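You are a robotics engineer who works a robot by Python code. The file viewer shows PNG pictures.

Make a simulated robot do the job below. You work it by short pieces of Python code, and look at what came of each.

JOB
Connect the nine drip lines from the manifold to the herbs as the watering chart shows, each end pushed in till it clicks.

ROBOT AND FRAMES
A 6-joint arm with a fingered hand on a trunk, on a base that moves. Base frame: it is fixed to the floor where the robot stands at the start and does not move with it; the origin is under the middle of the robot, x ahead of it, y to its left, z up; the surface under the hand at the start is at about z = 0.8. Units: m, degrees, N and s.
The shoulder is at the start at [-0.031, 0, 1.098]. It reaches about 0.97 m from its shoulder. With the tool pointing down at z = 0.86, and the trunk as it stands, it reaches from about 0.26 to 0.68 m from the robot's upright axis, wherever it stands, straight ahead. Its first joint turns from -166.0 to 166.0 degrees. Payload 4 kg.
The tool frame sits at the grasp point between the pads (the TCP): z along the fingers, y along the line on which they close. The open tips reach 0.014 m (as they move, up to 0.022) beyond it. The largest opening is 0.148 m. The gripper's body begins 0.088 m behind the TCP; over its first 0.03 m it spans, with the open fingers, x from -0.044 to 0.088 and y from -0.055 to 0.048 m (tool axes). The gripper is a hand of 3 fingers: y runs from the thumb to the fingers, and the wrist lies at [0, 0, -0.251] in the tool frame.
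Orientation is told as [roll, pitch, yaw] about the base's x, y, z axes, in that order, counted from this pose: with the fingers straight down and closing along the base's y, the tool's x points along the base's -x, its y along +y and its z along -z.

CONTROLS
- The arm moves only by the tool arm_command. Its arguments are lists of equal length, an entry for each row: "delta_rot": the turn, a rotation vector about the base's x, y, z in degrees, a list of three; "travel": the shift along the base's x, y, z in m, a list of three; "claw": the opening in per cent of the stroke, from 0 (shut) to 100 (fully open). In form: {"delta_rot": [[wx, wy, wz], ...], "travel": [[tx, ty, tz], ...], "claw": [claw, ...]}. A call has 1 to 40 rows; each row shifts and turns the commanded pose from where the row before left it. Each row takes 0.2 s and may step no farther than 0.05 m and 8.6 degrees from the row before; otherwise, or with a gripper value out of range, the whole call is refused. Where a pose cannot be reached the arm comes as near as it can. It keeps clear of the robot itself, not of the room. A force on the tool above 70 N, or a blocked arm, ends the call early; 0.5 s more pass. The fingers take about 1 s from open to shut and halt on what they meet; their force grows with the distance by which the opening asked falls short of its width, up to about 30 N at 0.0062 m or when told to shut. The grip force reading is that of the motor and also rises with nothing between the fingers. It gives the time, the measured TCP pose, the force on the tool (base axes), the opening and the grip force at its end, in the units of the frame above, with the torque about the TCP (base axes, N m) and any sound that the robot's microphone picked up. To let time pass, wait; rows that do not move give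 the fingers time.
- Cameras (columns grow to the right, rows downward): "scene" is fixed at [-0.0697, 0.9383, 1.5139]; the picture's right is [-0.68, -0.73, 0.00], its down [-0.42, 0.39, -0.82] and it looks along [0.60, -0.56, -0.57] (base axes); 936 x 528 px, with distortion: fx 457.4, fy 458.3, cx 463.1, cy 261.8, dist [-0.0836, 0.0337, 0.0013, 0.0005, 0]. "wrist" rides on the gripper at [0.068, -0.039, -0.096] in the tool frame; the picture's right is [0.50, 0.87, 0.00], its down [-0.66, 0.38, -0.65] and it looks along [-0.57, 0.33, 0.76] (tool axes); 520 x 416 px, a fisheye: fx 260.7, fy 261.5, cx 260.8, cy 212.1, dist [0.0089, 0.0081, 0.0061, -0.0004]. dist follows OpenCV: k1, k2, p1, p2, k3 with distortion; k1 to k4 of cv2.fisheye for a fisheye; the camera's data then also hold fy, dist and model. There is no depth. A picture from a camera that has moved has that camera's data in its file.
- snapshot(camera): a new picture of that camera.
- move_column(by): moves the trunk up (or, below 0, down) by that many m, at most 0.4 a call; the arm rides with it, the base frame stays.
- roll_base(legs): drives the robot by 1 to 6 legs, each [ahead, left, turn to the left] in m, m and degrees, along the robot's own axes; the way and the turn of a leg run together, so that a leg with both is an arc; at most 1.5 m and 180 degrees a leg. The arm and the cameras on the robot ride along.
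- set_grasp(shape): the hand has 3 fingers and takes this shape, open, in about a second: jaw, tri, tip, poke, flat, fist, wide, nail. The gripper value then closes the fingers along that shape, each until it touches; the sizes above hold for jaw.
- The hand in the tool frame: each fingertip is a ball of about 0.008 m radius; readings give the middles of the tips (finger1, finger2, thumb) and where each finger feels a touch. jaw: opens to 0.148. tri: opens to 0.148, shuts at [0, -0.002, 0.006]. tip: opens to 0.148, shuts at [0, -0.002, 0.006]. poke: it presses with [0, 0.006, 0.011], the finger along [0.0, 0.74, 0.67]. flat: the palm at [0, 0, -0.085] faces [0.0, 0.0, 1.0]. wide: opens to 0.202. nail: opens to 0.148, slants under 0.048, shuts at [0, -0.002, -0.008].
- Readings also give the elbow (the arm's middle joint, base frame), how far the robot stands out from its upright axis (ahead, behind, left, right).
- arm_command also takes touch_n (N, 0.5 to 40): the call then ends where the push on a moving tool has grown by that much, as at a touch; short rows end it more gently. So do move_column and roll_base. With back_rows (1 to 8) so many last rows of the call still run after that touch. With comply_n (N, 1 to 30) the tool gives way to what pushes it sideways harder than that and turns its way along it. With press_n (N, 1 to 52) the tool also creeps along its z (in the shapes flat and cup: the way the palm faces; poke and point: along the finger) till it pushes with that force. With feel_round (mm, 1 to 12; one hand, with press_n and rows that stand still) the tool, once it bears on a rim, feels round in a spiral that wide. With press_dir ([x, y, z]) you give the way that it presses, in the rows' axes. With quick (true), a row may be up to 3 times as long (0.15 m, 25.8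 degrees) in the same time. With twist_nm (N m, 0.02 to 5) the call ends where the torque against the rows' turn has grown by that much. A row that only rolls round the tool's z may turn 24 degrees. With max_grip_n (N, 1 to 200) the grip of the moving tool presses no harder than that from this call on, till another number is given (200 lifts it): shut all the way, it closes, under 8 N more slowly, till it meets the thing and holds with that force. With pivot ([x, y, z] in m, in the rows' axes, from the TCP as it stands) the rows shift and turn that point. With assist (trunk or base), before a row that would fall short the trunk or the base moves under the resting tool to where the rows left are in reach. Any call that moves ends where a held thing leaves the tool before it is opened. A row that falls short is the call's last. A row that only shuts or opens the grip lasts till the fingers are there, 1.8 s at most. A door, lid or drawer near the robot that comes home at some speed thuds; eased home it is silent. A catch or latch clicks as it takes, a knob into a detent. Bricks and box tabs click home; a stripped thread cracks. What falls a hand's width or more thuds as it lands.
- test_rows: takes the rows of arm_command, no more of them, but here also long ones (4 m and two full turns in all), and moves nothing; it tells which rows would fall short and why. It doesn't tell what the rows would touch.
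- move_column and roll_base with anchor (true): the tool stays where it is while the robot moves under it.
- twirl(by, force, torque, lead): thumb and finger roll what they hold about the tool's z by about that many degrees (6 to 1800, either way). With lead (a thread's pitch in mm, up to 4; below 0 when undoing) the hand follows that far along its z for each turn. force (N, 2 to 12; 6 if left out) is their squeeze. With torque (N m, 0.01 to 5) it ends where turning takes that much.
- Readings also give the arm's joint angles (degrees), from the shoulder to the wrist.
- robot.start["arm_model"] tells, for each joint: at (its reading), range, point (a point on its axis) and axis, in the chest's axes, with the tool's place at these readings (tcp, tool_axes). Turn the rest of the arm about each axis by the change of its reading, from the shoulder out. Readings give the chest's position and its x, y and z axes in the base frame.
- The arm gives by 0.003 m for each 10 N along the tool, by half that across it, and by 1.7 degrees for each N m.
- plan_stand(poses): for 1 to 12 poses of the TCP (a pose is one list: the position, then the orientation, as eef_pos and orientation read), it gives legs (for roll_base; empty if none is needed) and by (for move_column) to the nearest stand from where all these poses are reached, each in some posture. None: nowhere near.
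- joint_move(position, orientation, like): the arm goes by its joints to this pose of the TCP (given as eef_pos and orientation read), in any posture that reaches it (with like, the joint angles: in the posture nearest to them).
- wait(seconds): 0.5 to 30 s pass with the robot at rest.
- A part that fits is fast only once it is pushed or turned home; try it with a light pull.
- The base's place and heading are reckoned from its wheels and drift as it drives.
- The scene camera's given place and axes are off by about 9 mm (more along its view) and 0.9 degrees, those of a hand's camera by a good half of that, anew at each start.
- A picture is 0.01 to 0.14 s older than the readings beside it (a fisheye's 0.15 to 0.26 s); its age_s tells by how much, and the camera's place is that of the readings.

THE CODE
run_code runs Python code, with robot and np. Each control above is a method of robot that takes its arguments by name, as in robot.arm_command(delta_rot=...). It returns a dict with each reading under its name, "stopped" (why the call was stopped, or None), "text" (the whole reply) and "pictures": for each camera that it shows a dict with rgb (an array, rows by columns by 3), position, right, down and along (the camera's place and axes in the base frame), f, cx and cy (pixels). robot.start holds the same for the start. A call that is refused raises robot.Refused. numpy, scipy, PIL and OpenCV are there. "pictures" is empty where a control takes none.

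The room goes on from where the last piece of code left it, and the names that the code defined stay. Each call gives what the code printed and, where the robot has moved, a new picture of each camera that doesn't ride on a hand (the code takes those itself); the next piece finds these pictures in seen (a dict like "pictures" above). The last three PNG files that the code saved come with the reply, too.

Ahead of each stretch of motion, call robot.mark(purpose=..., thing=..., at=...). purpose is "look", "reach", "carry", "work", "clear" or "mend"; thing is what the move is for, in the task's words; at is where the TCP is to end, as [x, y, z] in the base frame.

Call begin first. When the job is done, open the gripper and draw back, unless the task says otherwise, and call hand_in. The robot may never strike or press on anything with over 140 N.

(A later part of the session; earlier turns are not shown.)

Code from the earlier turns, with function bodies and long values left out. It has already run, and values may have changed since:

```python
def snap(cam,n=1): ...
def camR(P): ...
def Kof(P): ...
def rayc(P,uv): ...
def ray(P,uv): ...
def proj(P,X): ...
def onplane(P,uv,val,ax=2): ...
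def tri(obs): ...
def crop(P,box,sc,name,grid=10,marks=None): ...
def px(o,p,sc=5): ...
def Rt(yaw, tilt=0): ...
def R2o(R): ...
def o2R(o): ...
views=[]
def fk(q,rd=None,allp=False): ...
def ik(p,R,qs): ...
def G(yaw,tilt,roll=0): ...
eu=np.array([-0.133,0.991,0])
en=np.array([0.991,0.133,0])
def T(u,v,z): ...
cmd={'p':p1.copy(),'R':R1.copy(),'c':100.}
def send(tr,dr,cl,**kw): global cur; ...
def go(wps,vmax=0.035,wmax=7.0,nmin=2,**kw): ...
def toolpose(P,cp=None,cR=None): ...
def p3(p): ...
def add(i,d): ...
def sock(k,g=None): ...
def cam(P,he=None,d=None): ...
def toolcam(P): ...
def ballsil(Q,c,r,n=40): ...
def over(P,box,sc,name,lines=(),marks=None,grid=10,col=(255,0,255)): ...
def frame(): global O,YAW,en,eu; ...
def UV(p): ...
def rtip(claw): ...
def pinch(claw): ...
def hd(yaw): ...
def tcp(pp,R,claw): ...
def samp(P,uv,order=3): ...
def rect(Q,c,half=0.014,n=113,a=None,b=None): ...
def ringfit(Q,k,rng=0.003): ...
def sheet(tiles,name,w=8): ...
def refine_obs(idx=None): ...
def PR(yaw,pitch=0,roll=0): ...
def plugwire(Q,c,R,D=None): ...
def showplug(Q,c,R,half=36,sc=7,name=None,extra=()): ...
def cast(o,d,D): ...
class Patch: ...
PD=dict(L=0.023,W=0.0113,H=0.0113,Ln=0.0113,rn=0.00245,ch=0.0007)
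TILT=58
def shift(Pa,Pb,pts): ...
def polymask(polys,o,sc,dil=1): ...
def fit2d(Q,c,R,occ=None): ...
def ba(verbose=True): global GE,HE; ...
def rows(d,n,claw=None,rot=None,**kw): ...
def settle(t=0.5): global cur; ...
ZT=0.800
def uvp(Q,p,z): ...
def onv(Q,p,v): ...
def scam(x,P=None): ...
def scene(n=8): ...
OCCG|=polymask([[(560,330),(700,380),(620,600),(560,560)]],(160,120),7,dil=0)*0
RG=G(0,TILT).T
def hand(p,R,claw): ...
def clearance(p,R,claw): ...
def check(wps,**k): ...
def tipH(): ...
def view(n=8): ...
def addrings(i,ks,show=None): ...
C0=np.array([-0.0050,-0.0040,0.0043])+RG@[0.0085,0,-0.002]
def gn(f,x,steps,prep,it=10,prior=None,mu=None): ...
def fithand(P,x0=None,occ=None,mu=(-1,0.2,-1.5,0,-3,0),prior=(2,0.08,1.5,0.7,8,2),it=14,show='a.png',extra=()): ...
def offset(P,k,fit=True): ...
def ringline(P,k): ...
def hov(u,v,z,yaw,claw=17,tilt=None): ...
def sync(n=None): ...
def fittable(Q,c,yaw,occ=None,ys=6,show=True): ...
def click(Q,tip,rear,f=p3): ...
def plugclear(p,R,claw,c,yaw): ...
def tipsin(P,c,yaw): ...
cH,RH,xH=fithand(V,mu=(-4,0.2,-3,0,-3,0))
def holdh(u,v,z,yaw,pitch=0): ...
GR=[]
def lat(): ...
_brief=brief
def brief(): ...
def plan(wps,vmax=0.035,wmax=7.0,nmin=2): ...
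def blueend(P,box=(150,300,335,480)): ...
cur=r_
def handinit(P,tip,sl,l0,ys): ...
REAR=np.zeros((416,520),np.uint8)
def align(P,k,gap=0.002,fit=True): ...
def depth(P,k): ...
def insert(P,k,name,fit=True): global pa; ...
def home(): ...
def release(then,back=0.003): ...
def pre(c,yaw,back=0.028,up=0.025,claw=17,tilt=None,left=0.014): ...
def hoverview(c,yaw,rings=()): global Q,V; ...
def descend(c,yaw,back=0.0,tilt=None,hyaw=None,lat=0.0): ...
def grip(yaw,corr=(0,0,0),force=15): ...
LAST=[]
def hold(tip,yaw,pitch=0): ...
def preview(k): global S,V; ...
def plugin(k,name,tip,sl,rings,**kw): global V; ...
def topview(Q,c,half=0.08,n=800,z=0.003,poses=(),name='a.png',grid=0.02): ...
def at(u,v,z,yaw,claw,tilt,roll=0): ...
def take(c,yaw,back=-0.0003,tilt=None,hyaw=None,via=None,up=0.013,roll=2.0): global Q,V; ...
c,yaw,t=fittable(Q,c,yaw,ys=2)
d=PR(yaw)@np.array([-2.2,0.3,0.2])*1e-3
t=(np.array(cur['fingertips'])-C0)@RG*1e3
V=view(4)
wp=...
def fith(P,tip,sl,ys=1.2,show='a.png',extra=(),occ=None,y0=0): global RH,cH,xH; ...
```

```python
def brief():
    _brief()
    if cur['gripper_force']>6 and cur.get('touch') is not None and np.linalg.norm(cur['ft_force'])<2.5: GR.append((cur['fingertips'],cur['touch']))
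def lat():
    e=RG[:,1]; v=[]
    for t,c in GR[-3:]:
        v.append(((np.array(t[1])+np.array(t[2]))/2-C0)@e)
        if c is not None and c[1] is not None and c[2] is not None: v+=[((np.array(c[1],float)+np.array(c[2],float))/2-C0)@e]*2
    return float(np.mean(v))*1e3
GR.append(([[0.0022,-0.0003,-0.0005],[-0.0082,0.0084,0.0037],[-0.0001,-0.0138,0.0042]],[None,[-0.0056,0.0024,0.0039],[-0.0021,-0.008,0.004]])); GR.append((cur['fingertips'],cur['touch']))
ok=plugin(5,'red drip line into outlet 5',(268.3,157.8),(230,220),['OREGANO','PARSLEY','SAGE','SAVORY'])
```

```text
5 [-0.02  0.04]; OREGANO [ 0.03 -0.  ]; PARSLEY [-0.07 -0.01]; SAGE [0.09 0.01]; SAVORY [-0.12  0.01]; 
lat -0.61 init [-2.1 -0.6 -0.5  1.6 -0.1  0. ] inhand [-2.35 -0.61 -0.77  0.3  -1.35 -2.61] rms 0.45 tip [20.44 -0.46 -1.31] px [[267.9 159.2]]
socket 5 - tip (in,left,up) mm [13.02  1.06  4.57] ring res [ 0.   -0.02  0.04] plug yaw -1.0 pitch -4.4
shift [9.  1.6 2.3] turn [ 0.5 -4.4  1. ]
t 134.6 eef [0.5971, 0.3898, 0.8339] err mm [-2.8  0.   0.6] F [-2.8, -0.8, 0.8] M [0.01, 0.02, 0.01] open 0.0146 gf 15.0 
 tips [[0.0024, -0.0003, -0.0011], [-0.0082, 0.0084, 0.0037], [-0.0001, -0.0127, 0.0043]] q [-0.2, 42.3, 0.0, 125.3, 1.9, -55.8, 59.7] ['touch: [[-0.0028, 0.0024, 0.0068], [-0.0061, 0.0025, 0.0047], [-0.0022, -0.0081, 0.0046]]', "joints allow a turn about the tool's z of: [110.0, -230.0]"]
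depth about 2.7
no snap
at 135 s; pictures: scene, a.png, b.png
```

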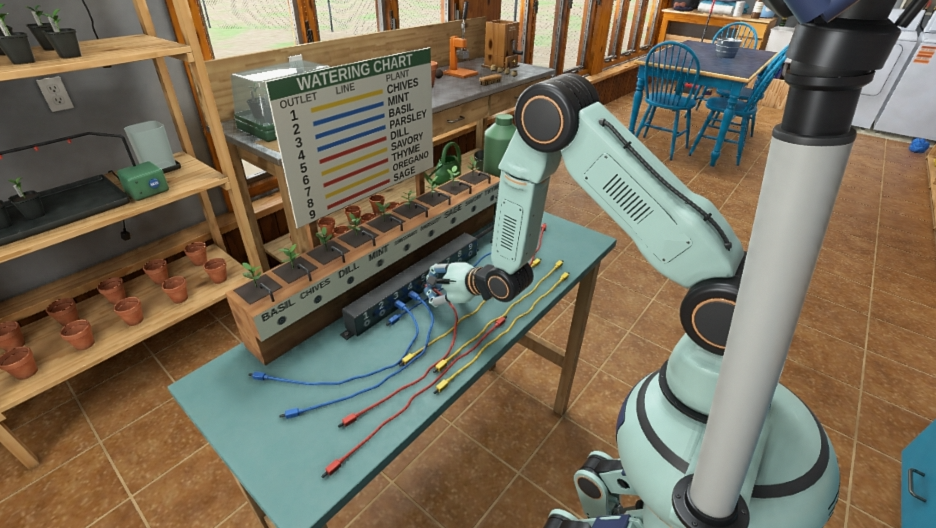

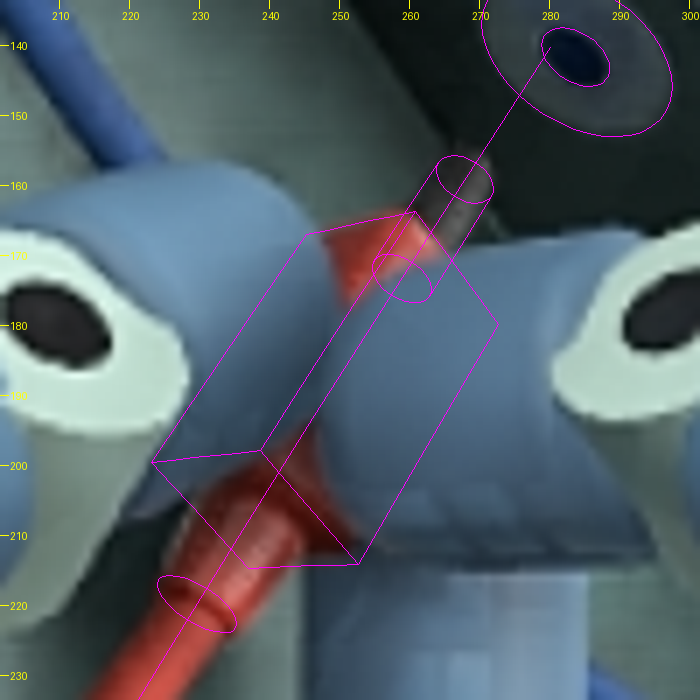

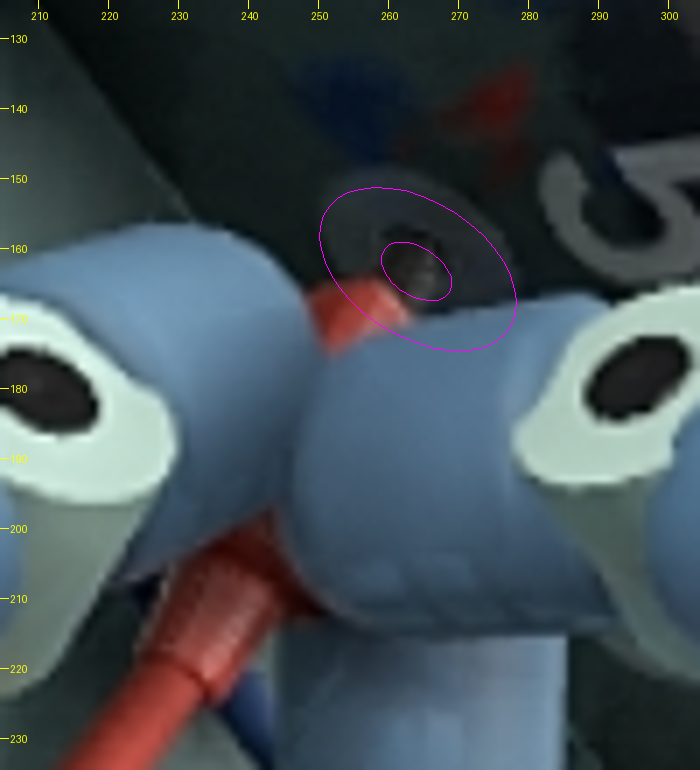

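```python
home(); V=view(2); over(V,(205,125,305,235),7,'b.png',ringline(V,5)); None
```

```text
t 136.6 eef [0.6065, 0.3909, 0.8345] err mm [-5.9 -0.3  1.2] F [-13.4, -2.6, 5.5] M [0.0, 0.08, -0.01] open 0.0154 gf 14.9 
 tips [[0.0009, -0.0003, -0.0006], [-0.0094, 0.0063, 0.0043], [-0.0001, -0.0127, 0.0043]] q [-0.3, 42.5, 0.0, 123.4, 2.2, -53.8, 59.6] ['touch: [[-0.0044, 0.002, 0.0076], [-0.0075, 0.0034, 0.0039], [-0.0019, -0.0084, 0.0047]]', "joints allow a turn about the tool's z of: [110.0, -230.0]", 'heard: snap']
depth about 12.2
at 137 s; pictures: scene, b.png
```

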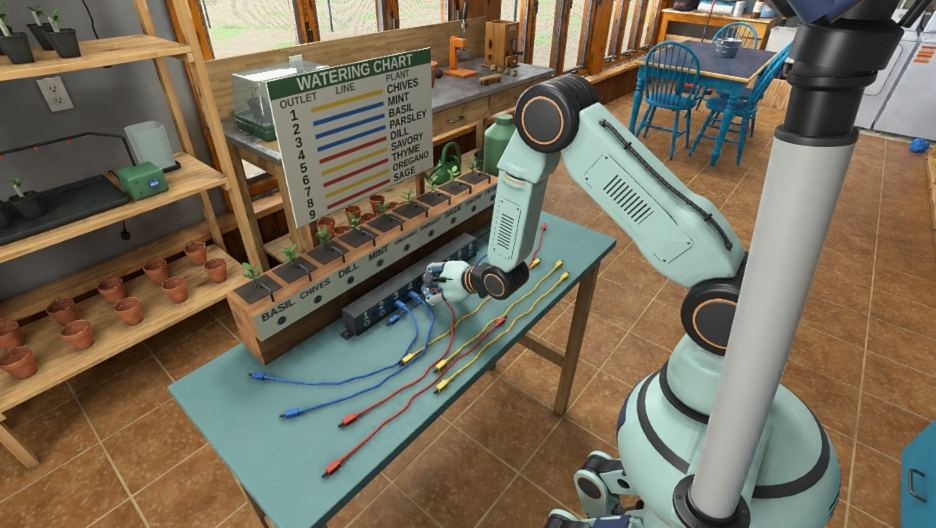

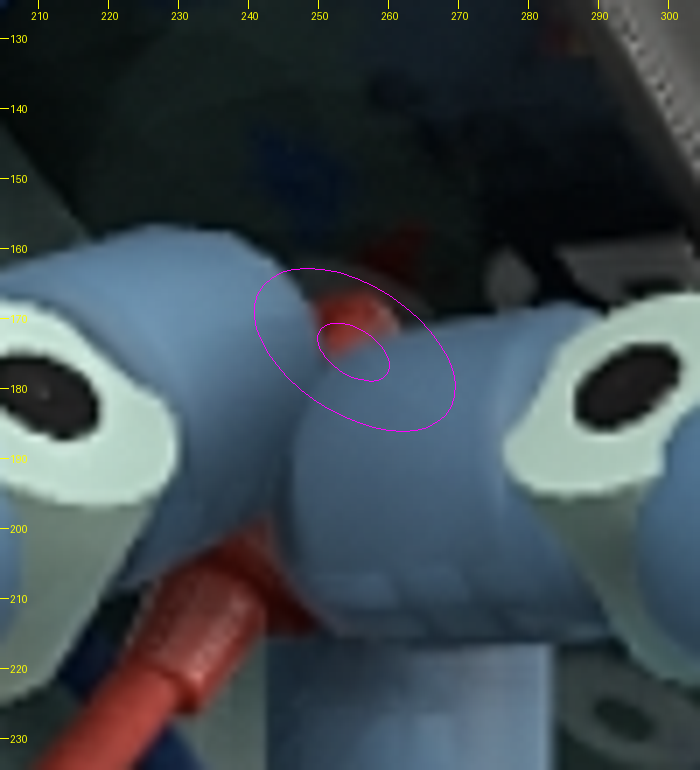

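```python
print([(i,UV(P['tp']).round(3)) for i,P in enumerate(views)][10:])
topview(cam(views[12]),T(-0.3,0.12,0),half=0.17,z=0.004,name='a.png',grid=0.04,poses=[pre(T(-0.283,0.139,0.0057),-83,0,0,left=0,tilt=50)])
S=scene(); topview(S,T(0.17,0.1,0),half=0.33,n=1100,z=0.004,name='b.png',grid=0.05); None
```

```text
[(10, array([-0.092,  0.029,  0.036])), (11, array([-0.09 ,  0.021,  0.035])), (12, array([-0.259,  0.09 ,  0.11 ])), (13, array([-0.455,  0.049,  0.05 ])), (14, array([-0.482,  0.048,  0.021])), (15, array([-0.485,  0.049,  0.048])), (16, array([-0.32 ,  0.035,  0.53 ])), (17, array([0.454, 0.001, 0.51 ])), (18, array([0.089, 0.039, 0.033])), (19, array([0.09 , 0.016, 0.035])), (20, array([0.307, 0.125, 0.046])), (21, array([0.334, 0.111, 0.02 ])), (22, array([0.417, 0.142, 0.235])), (23, array([0.049, 0.063, 0.058])), (24, array([0.026, 0.067, 0.029])), (25, array([0.017, 0.066, 0.021])), (26, array([0.017, 0.066, 0.021])), (27, array([0.013, 0.068, 0.019])), (28, array([0.046, 0.042, 0.033])), (29, array([0.044, 0.019, 0.035])), (30, array([-0.128,  0.148,  0.047])), (31, array([-0.127,  0.183,  0.022])), (32, array([-0.152,  0.176,  0.023])), (33, array([-0.156,  0.176,  0.02 ])), (34, array([-0.154,  0.176,  0.019])), (35, array([-0.001,  0.042,  0.03 ])), (36, array([-0.   ,  0.026,  0.033])), (37, array([-0.   ,  0.017,  0.035]))]
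at 137 s; pictures: a.png, b.png
```

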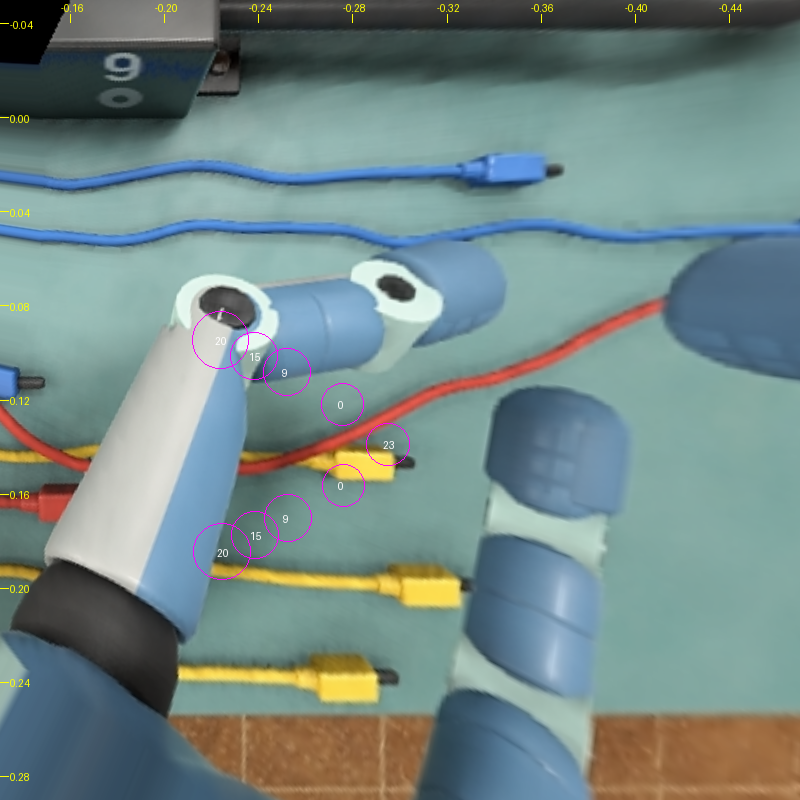

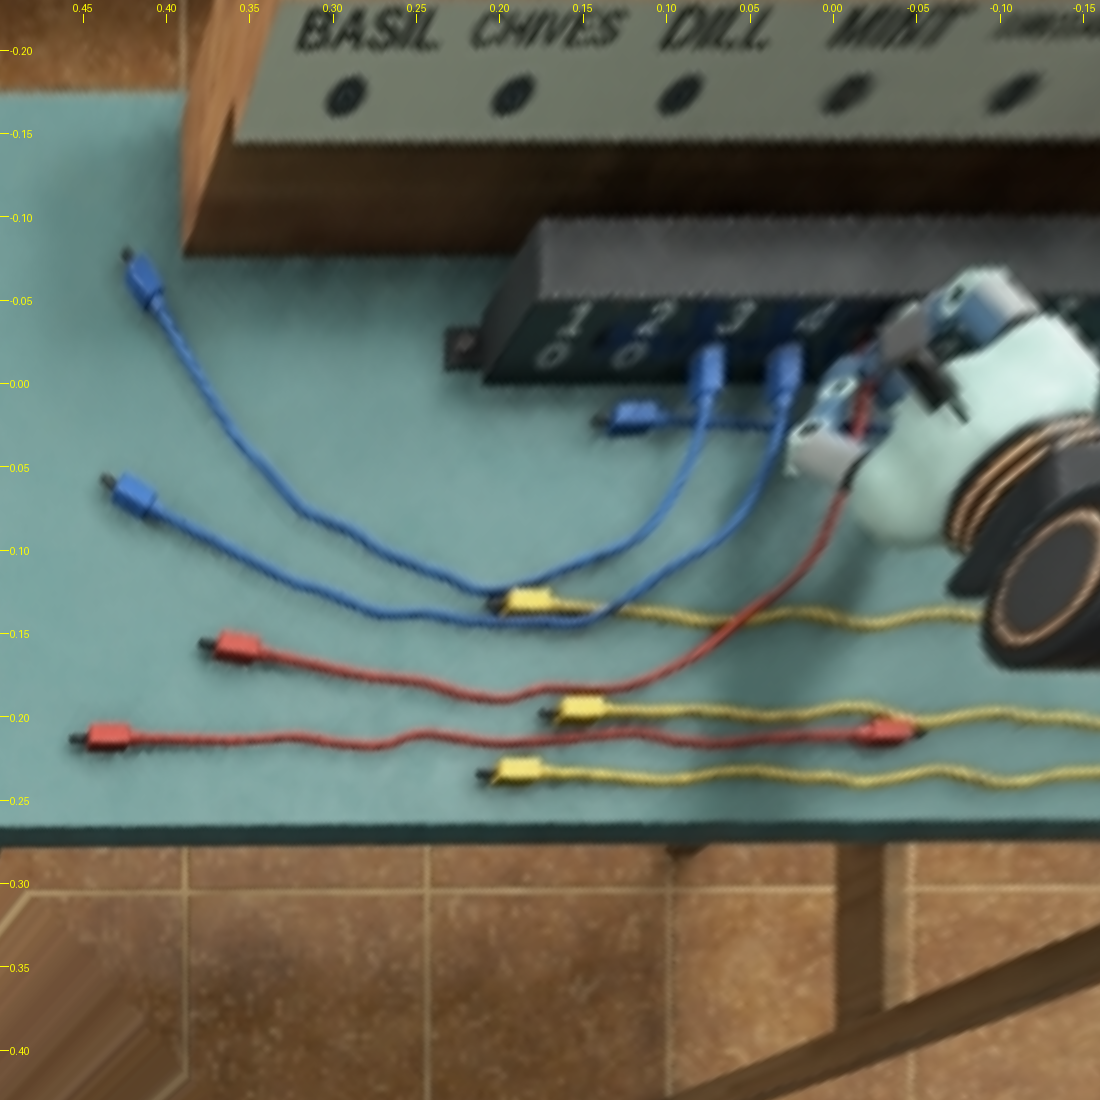

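```python
c=T(-0.283,0.146,0.0057); yaw=YAW-90
robot.mark(purpose='reach',thing='yellow drip line, right end',at=pre(c,yaw,0,0,left=0)[0].tolist())
if release([hov(-0.04,0.075,0.08,-10,tilt=56),hov(-0.20,0.13,0.075,-55,14,tilt=45),at(-0.328,0.147,0.032,-80,14,35)]):
    settle(); V=view(4); Q=cam(V); topview(Q,T(-0.3,0.13,0),half=0.09,z=0.004,poses=[at(-0.33,0.147,0.0098,-80,14,35)]); crop(V,(0,0,520,416),2,'b.png',20)
```

```text
rows 15 ok True min [ -3.  27.   0. 105.   2. -66.   5.] max [ 22.  43.   0. 134. 113. -31.  60.] step 9.0 {'manifold': 13, 'table': 29}
t 140.9 eef [0.5144, 0.0477, 0.8403] err mm [-1.   0.3 -1.7] F [-0.8, -0.2, 0.3] M [-0.01, -0.06, 0.03] open 0.022 gf 0.1 
 tips [[0.0164, 0.0095, 0.006], [-0.0151, 0.011, 0.0055], [-0.0004, -0.0194, 0.0066]] q [22.3, 37.7, 0.0, 105.5, 113.3, -31.0, 5.8] ["joints allow a turn about the tool's z of: [160.0, -180.0]"]
t 141.4 eef [0.5144, 0.0479, 0.8406] err mm [-1.   0.5 -1.4] F [0.1, -1.2, -0.1] M [0.02, -0.03, -0.02] open 0.022 gf 0.0 
 tips [[0.0164, 0.0095, 0.006], [-0.0151, 0.011, 0.0055], [-0.0004, -0.0194, 0.0066]] q [22.3, 37.7, 0.0, 105.5, 113.0, -31.0, 6.1] ['mean force: [0.1, 0.21, -0.35]']
at 141 s; pictures: scene, a.png, b.png
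```

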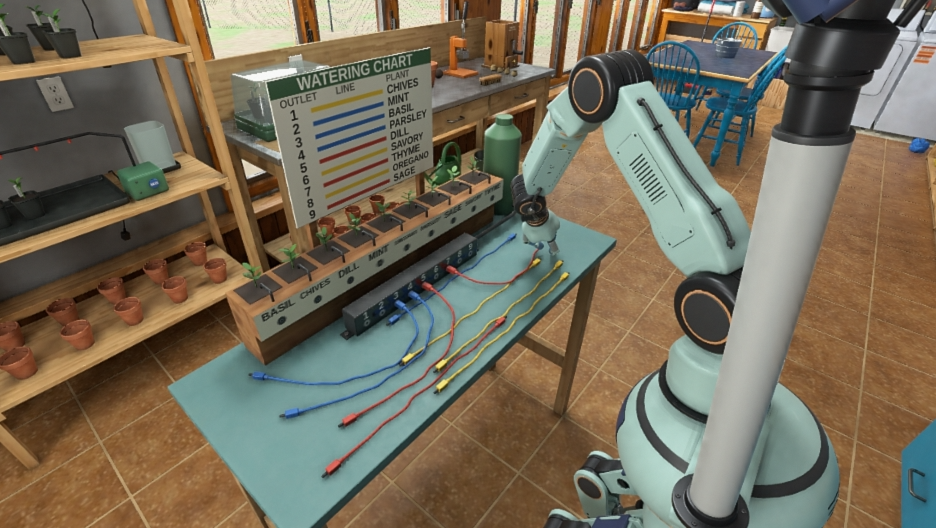

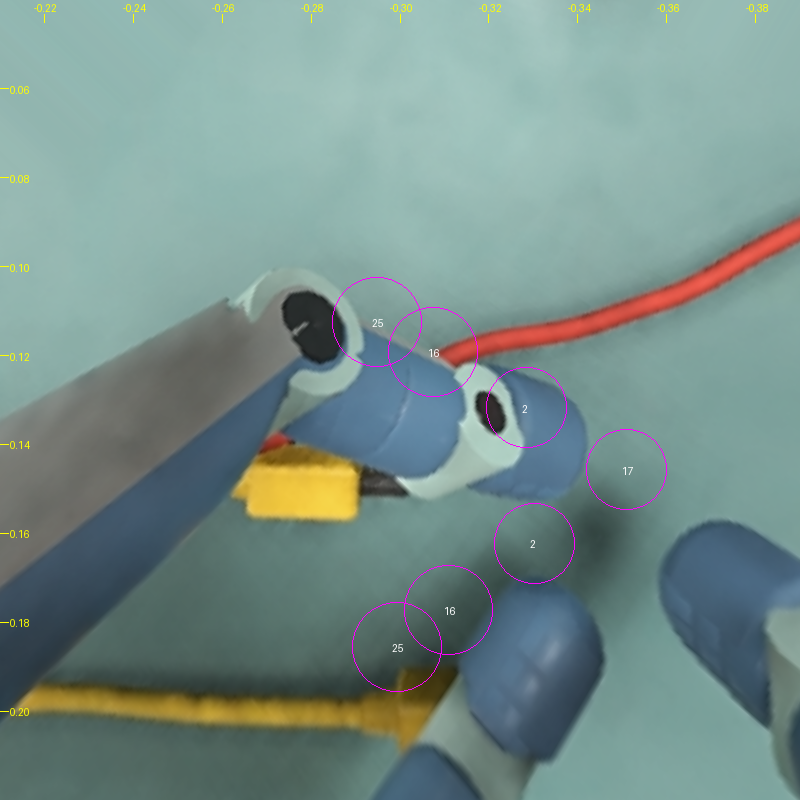

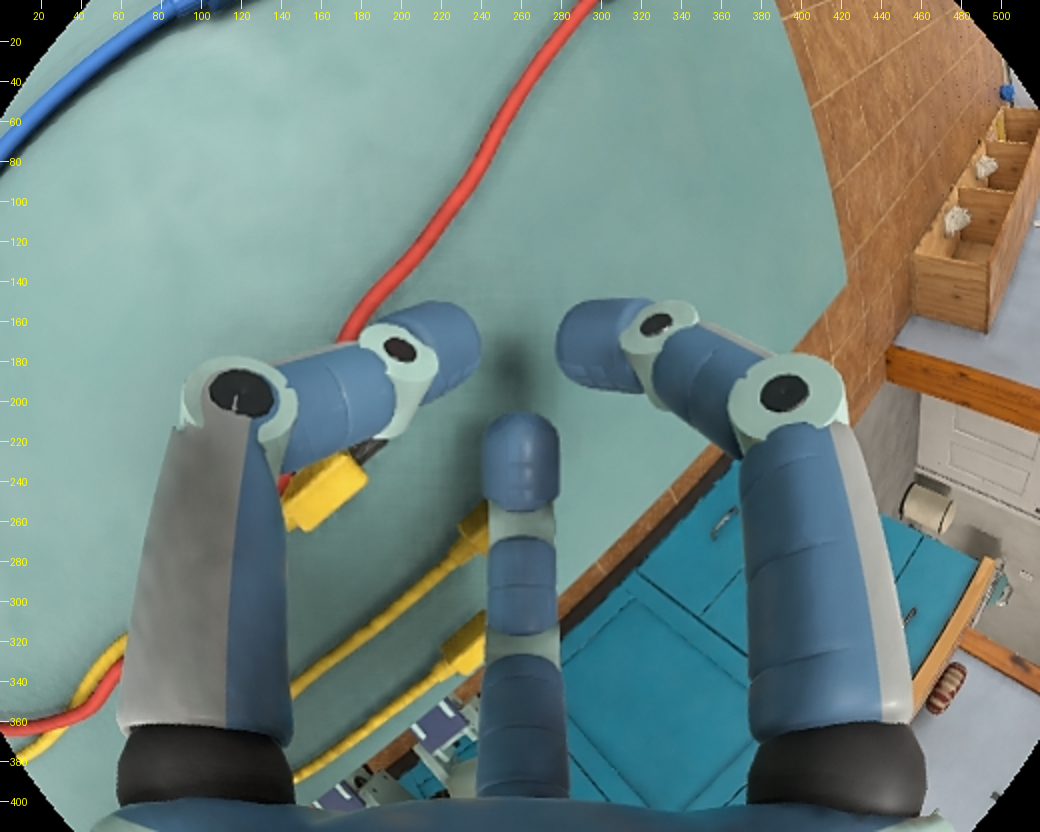

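```python
sync(); c=T(-0.277,0.148,0.0057)
wp=[at(-0.323,0.149,0.0115,-80,14,35),at(-0.323,0.142,0.0105,-80,14,35),at(-0.322,0.103,0.0105,-80,14,35)]
if check(wp,vmax=0.011):
    go(wp,vmax=0.011,touch_n=6)
    wp=[at(-0.318,0.110,0.032,-81,15,38),pre(c,yaw,tilt=50,up=0.028)]
    if check(wp,vmax=0.025): go(wp,vmax=0.025); c,yaw=hoverview(c,yaw); topview(Q,c+0.02*eu,half=0.09,z=0.004,poses=[pre(c,yaw,0,0,left=0,tilt=50)],name='c.png')
```

```text
rows 8 ok True min [ 20.  38.   0.  96. 110. -34.   1.] max [ 22.  44.   0. 106. 119. -30.  10.] step 2.0 {'table': 16}
t 144.5 eef [0.5592, 0.0589, 0.8205] err mm [0.8 0.6 0. ] F [0.0, 0.1, 1.1] M [0.01, -0.04, 0.02] open 0.0214 gf 0.0 
 tips [[0.0164, 0.0095, 0.006], [-0.0151, 0.011, 0.0055], [0.0003, -0.0183, 0.0056]] q [20.0, 43.6, 0.0, 96.0, 118.8, -33.8, 1.3] ["joints allow a turn about the tool's z of: [170.0, -170.0]"]
rows 6 ok True min [  6.  40.   0.  96. 105. -51.   1.] max [ 20.  44.   0. 106. 119. -34.  29.] step 8.0 {'table': 16}
t 146.1 eef [0.5189, 0.1361, 0.8512] err mm [0.8 0.4 2.9] F [1.0, 0.2, 0.1] M [-0.06, 0.02, 0.0] open 0.0254 gf 0.0 
 tips [[0.0175, 0.0108, 0.0057], [-0.0181, 0.0096, 0.0057], [0.0003, -0.0213, 0.0067]] q [6.1, 40.7, 0.0, 106.6, 105.4, -51.4, 29.2] ["joints allow a turn about the tool's z of: [140.0, -200.0]"]
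t 146.6 eef [0.5178, 0.1364, 0.8502] err mm [-0.3  0.7  1.9] F [0.5, -0.7, 0.1] M [-0.01, -0.02, -0.02] open 0.0254 gf 0.1 
 tips [[0.0175, 0.0108, 0.0057], [-0.0181, 0.0096, 0.0057], [0.0003, -0.0213, 0.0067]] q [6.2, 40.8, 0.0, 106.3, 105.6, -51.5, 28.8] ['mean force: [0.08, -0.02, -0.04]']
plug uv [-0.2792  0.1477  0.0057] yaw -85.4 dx [ 0.56 -2.13 -1.93] rms 0.46
at 147 s; pictures: scene, a.png, b.png, c.png
```

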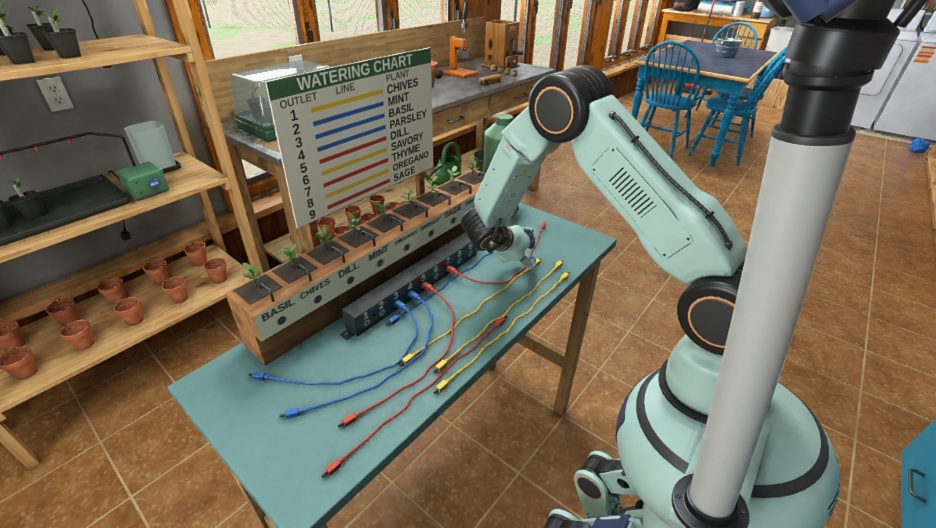

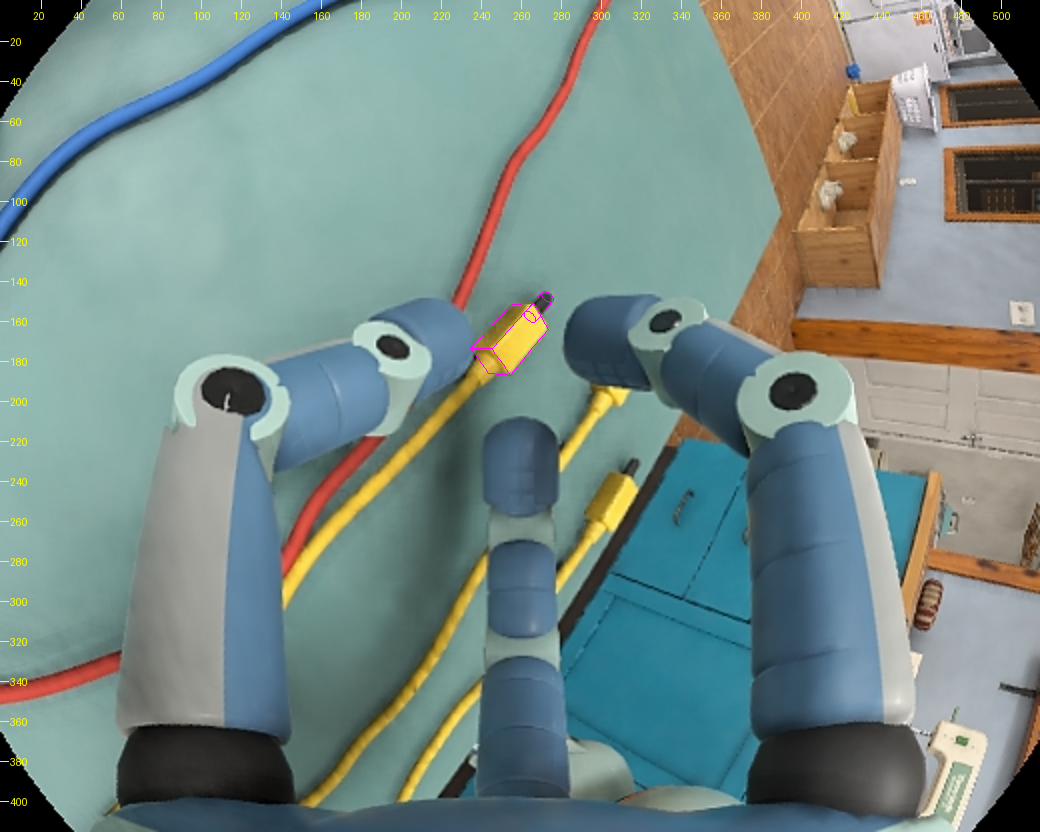

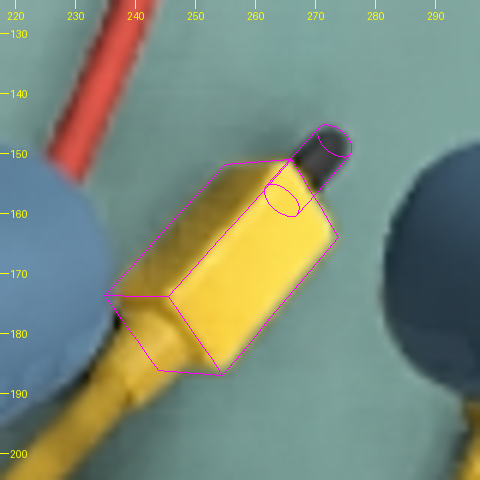

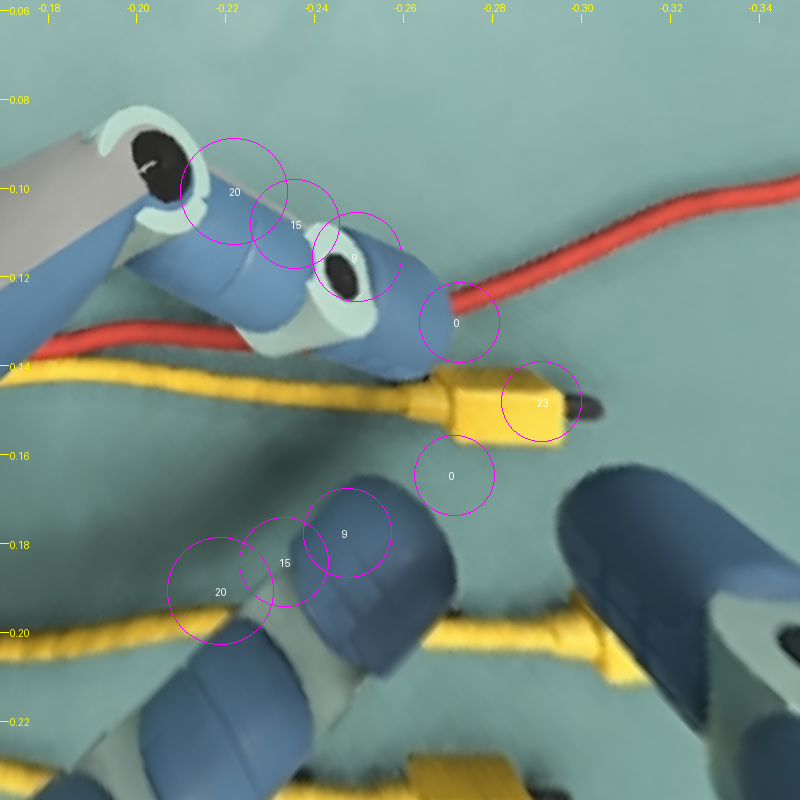

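```python
sync()
wp=[at(-0.284,0.1485,0.024,-85,17,38),at(-0.284,0.1485,0.0112,-85,17,38),at(-0.283,0.154,0.0108,-85,17,38),at(-0.281,0.172,0.0108,-85,17,38)]
if check(wp,vmax=0.009,wmax=4):
    go(wp,vmax=0.009,wmax=4,touch_n=6); settle(); V=view(); Q=cam(V); crop(V,(150,100,350,300),5,'b.png',20); topview(Q,c+0.02*eu,half=0.09,z=0.004)
```

```text
rows 12 ok True min [  6.  39.   0. 106. 106. -51.  16.] max [ 16.  41.   0. 111. 113. -36.  29.] step 3.0 {'table': 16}
t 150.5 eef [0.4857, 0.0877, 0.8221] err mm [ 0.8 -3.1  0.5] F [0.1, -0.5, 1.5] M [0.06, -0.01, -0.03] open 0.0258 gf 0.1 
 tips [[0.0175, 0.0108, 0.0057], [-0.0181, 0.0096, 0.0057], [-0.0004, -0.0198, 0.0058]] q [16.3, 38.8, 0.0, 110.9, 106.5, -36.3, 23.7] ['touch: [-, -, [-0.0048, -0.0217, 0.0142]]', "joints allow a turn about the tool's z of: [150.0, -190.0]"]
t 151.0 eef [0.4858, 0.0878, 0.822] err mm [ 0.9 -3.   0.4] F [0.8, -0.4, 2.7] M [0.02, -0.05, -0.01] open 0.0258 gf 0.0 
 tips [[0.0175, 0.0108, 0.0057], [-0.0181, 0.0096, 0.0057], [-0.0004, -0.0198, 0.0058]] q [16.3, 38.8, 0.0, 110.9, 106.6, -36.3, 23.7] ['mean force: [0.51, -0.44, 1.76]', 'touch: [-, -, [-0.0049, -0.0217, 0.0141]]']
at 151 s; pictures: scene, b.png, a.png
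```

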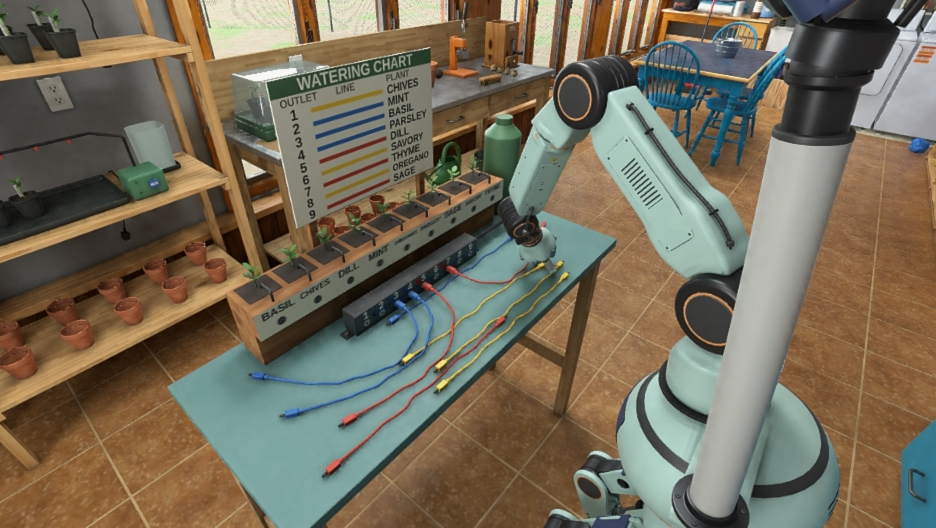

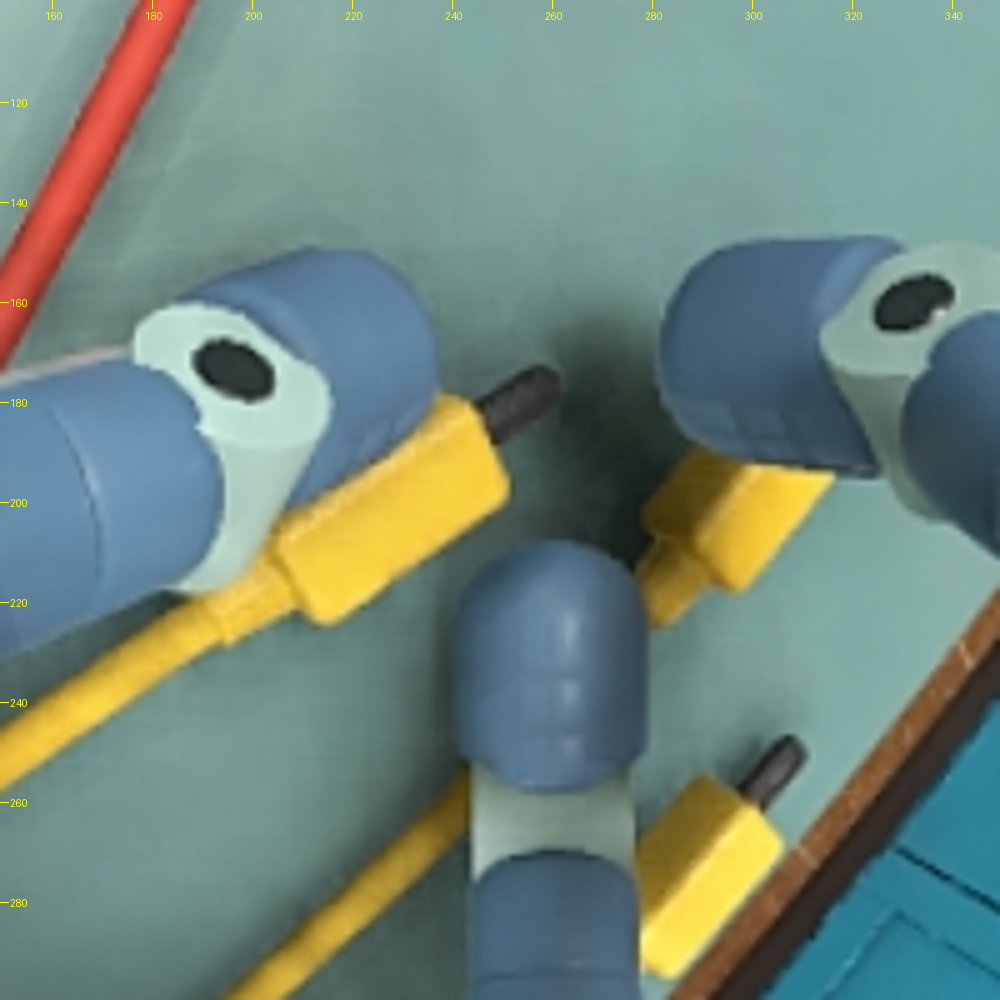

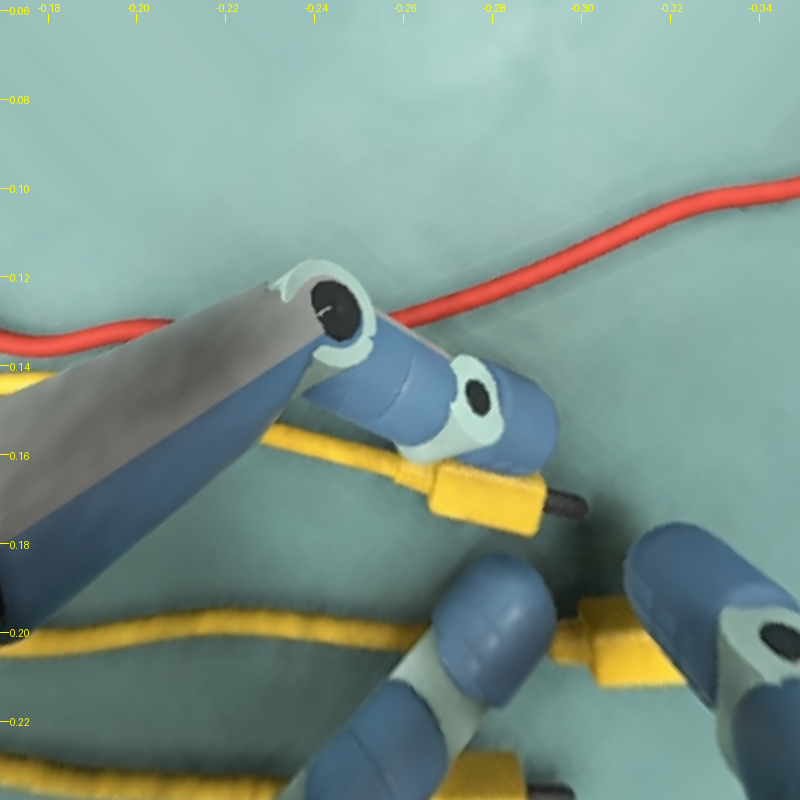

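```python
import inspect
c,yaw=click(Q,(548,385),(215,618),lambda p:px((150,100),p,5)); c,yaw,t=fittable(Q,c,yaw,ys=2); t.save('b.png')
print(UV(c),yaw, 'hand', cur['eef_pos'], cur['orientation'], [UV(p).round(3) for p in cur['fingertips']])
over(V,(0,0,520,416),2,'a.png',plugwire(Q,c,PR(yaw)),grid=20)
```

```text
plug uv [-0.2778  0.1665  0.0057] yaw -96.2 dx [ 0.1   0.52 -0.03] rms 0.42
[-0.2778  0.1665  0.0057] -96.21329989347609 hand [0.4858, 0.0878, 0.822] [21.3, 32.5, 131.4] [array([-0.312,  0.646, -0.794]), array([-0.309,  0.681, -0.794]), array([-0.34 ,  0.667, -0.794])]
at 151 s; pictures: b.png, a.png
```

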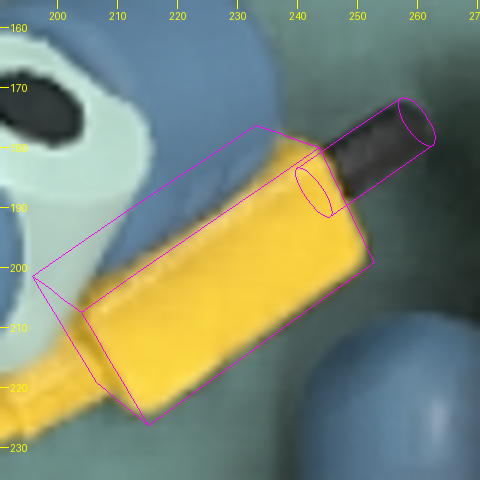

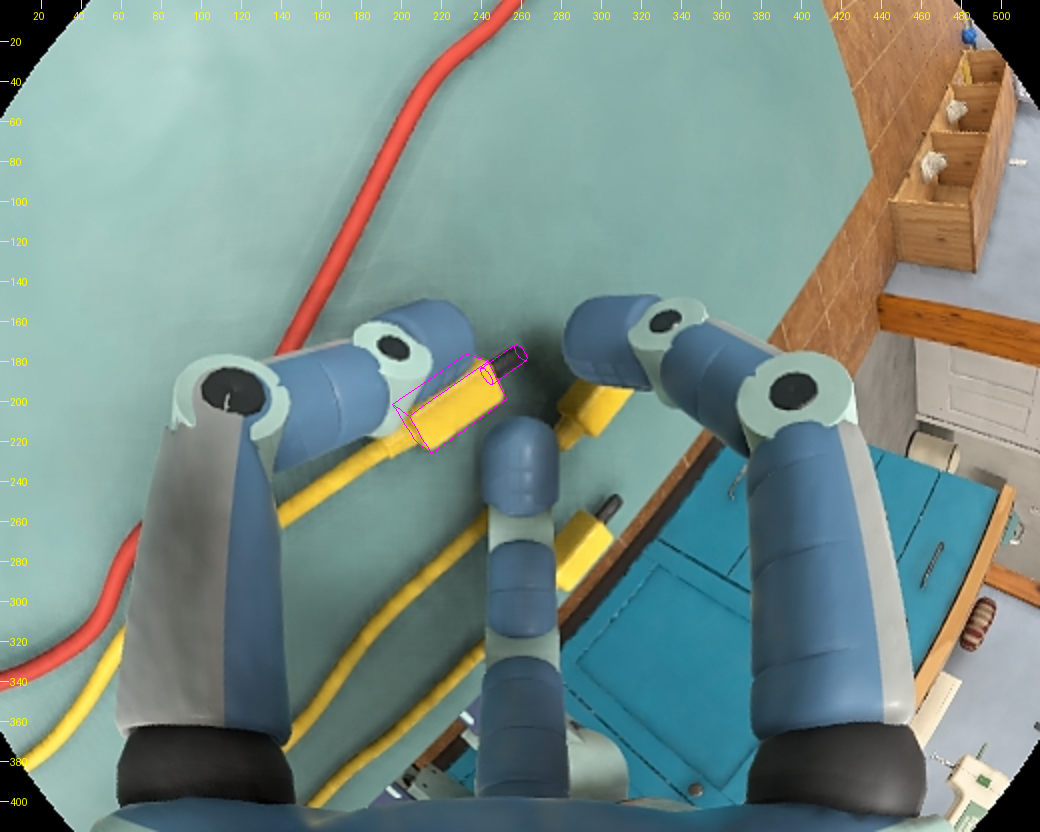

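```python
def gpose(c,yaw,tilt,hyaw=None,roll=2,claw=17,z=0.0100):
    R=G(yaw if hyaw is None else hyaw,tilt,roll); g=np.array(c)-0.0062*hd(yaw); g[2]=ZT+z; return (tcp(g,R,claw),R,claw)
im1=topview(Q,c,0.07,700,0.003,[gpose(c,yaw,46)],name=None)
S=scene()
im2=topview(S,T(0,0.1,0),0.55,1100,0.003,[],name='b.png',grid=0.1)
im1.save('a.png')
print(TILT, cmd['c'], cur['mean force'])
```

```text
58 17.0 [0.51, -0.44, 1.76]
at 151 s; pictures: b.png, a.png
```

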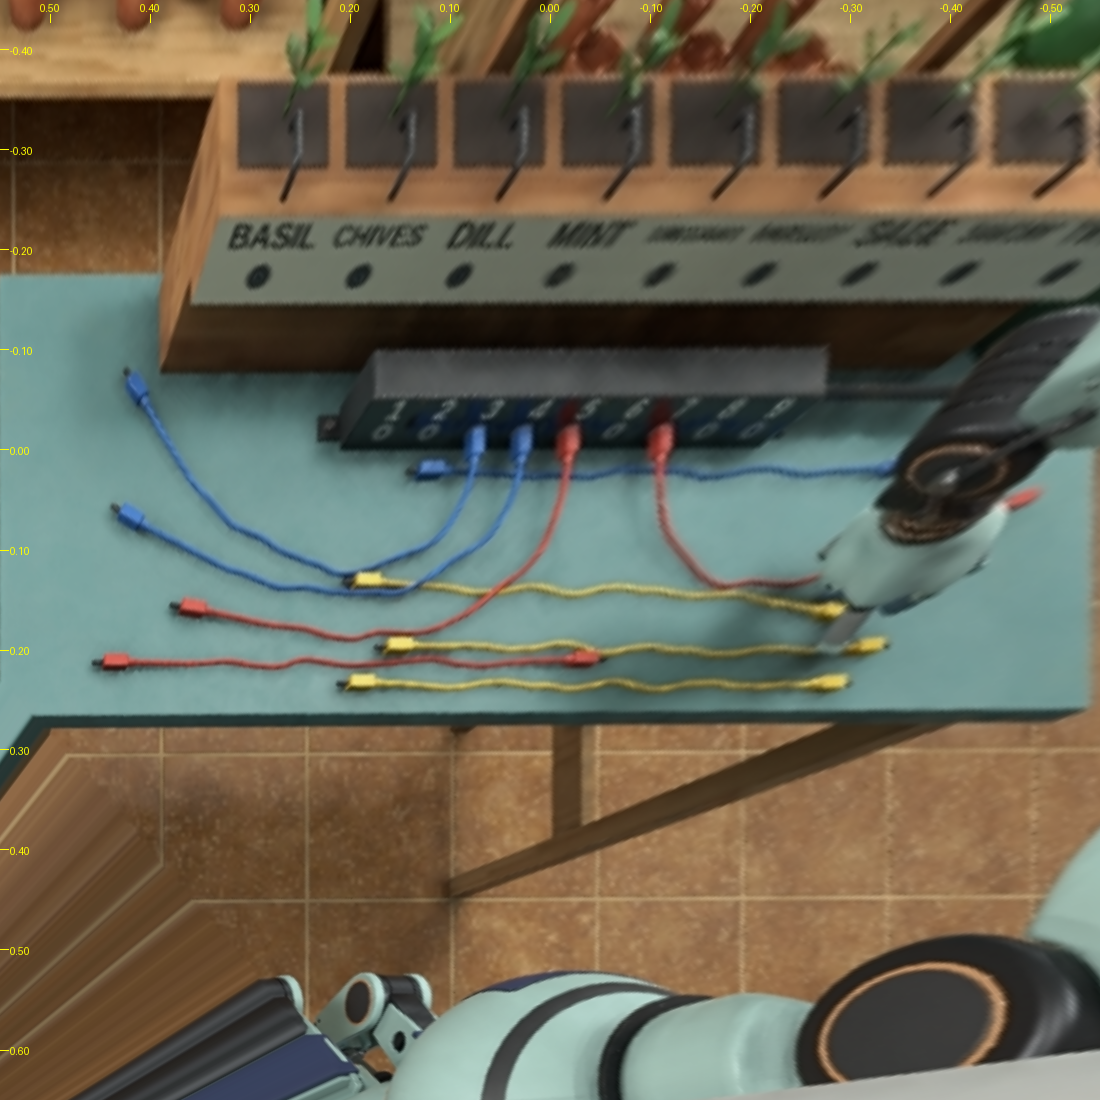

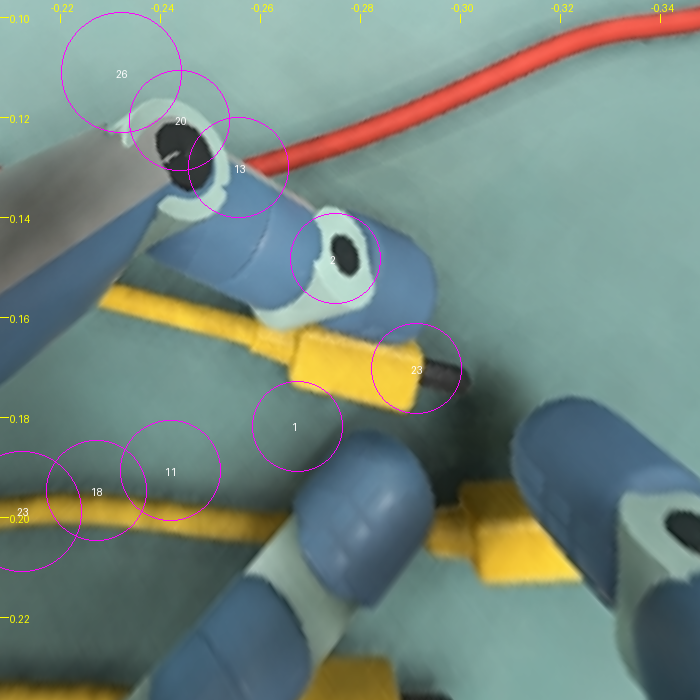

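```python
robot.mark(purpose='reach',thing='yellow drip line',at=gpose(c,yaw,46)[0].tolist())
ok=take(c,yaw,tilt=46,via=[at(-0.278,0.168,0.016,-90,17,41,1)],up=0.004)
print(ok,LAST)
```

```text
rows 5 ok True min [ 11.  39.   0. 104. 107. -50.  23.] max [ 16.  44.   0. 111. 114. -36.  31.] step 5.0 {'table': 11}
t 152.9 eef [0.4878, 0.1036, 0.8208] err mm [-1.8  1.2 -0.5] F [-0.5, 0.3, -0.5] M [0.0, -0.01, 0.04] open 0.0258 gf 0.1 
 tips [[0.0175, 0.0108, 0.0057], [-0.0181, 0.0096, 0.0057], [-0.0004, -0.0198, 0.0058]] q [11.2, 43.4, 0.0, 104.4, 113.6, -49.2, 30.9] ['mean force: [0.14, 0.21, 0.02]']
plug uv [-0.2775  0.1677  0.0057] yaw -96.2 dx [-1.23  0.15  0.01] rms 0.65
tips in plug frame [[14.0, -1.9, 26.2], [-8.1, -17.8, 3.1], [-7.4, 16.5, 4.6]] mid [-7.7 -0.7  3.9]
t 154.6 eef [0.4875, 0.1013, 0.8174] err mm [-2.6  0.5 -1.2] F [-0.3, 0.4, 1.1] M [0.03, 0.0, 0.0] open 0.0181 gf 11.1 
 tips [[0.0043, 0.0036, 0.0009], [-0.0104, 0.0075, 0.004], [0.0002, -0.0135, 0.0037]] q [11.4, 43.9, 0.0, 104.2, 113.3, -49.1, 31.2] ['mean force: [-0.24, 0.14, 0.59]', 'touch: [[-0.0006, 0.0047, 0.008], [-0.0072, 0.0015, 0.0026], [-0.0023, -0.0095, 0.0038]]', "joints allow a turn about the tool's z of: [140.0, -200.0]"]
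tips in grip frame [[-5.1, -1.9, 13.9], [-8.2, -12.7, 3.1], [-9.1, 10.8, 2.1]] side tips height difference 1.0
True [array([0.4884, 0.0989, 0.8057]), np.float64(-96.19879948246455), array([ 1.5226,  0.664 , -0.7761])]
at 155 s; pictures: scene, c.png, b.png
```

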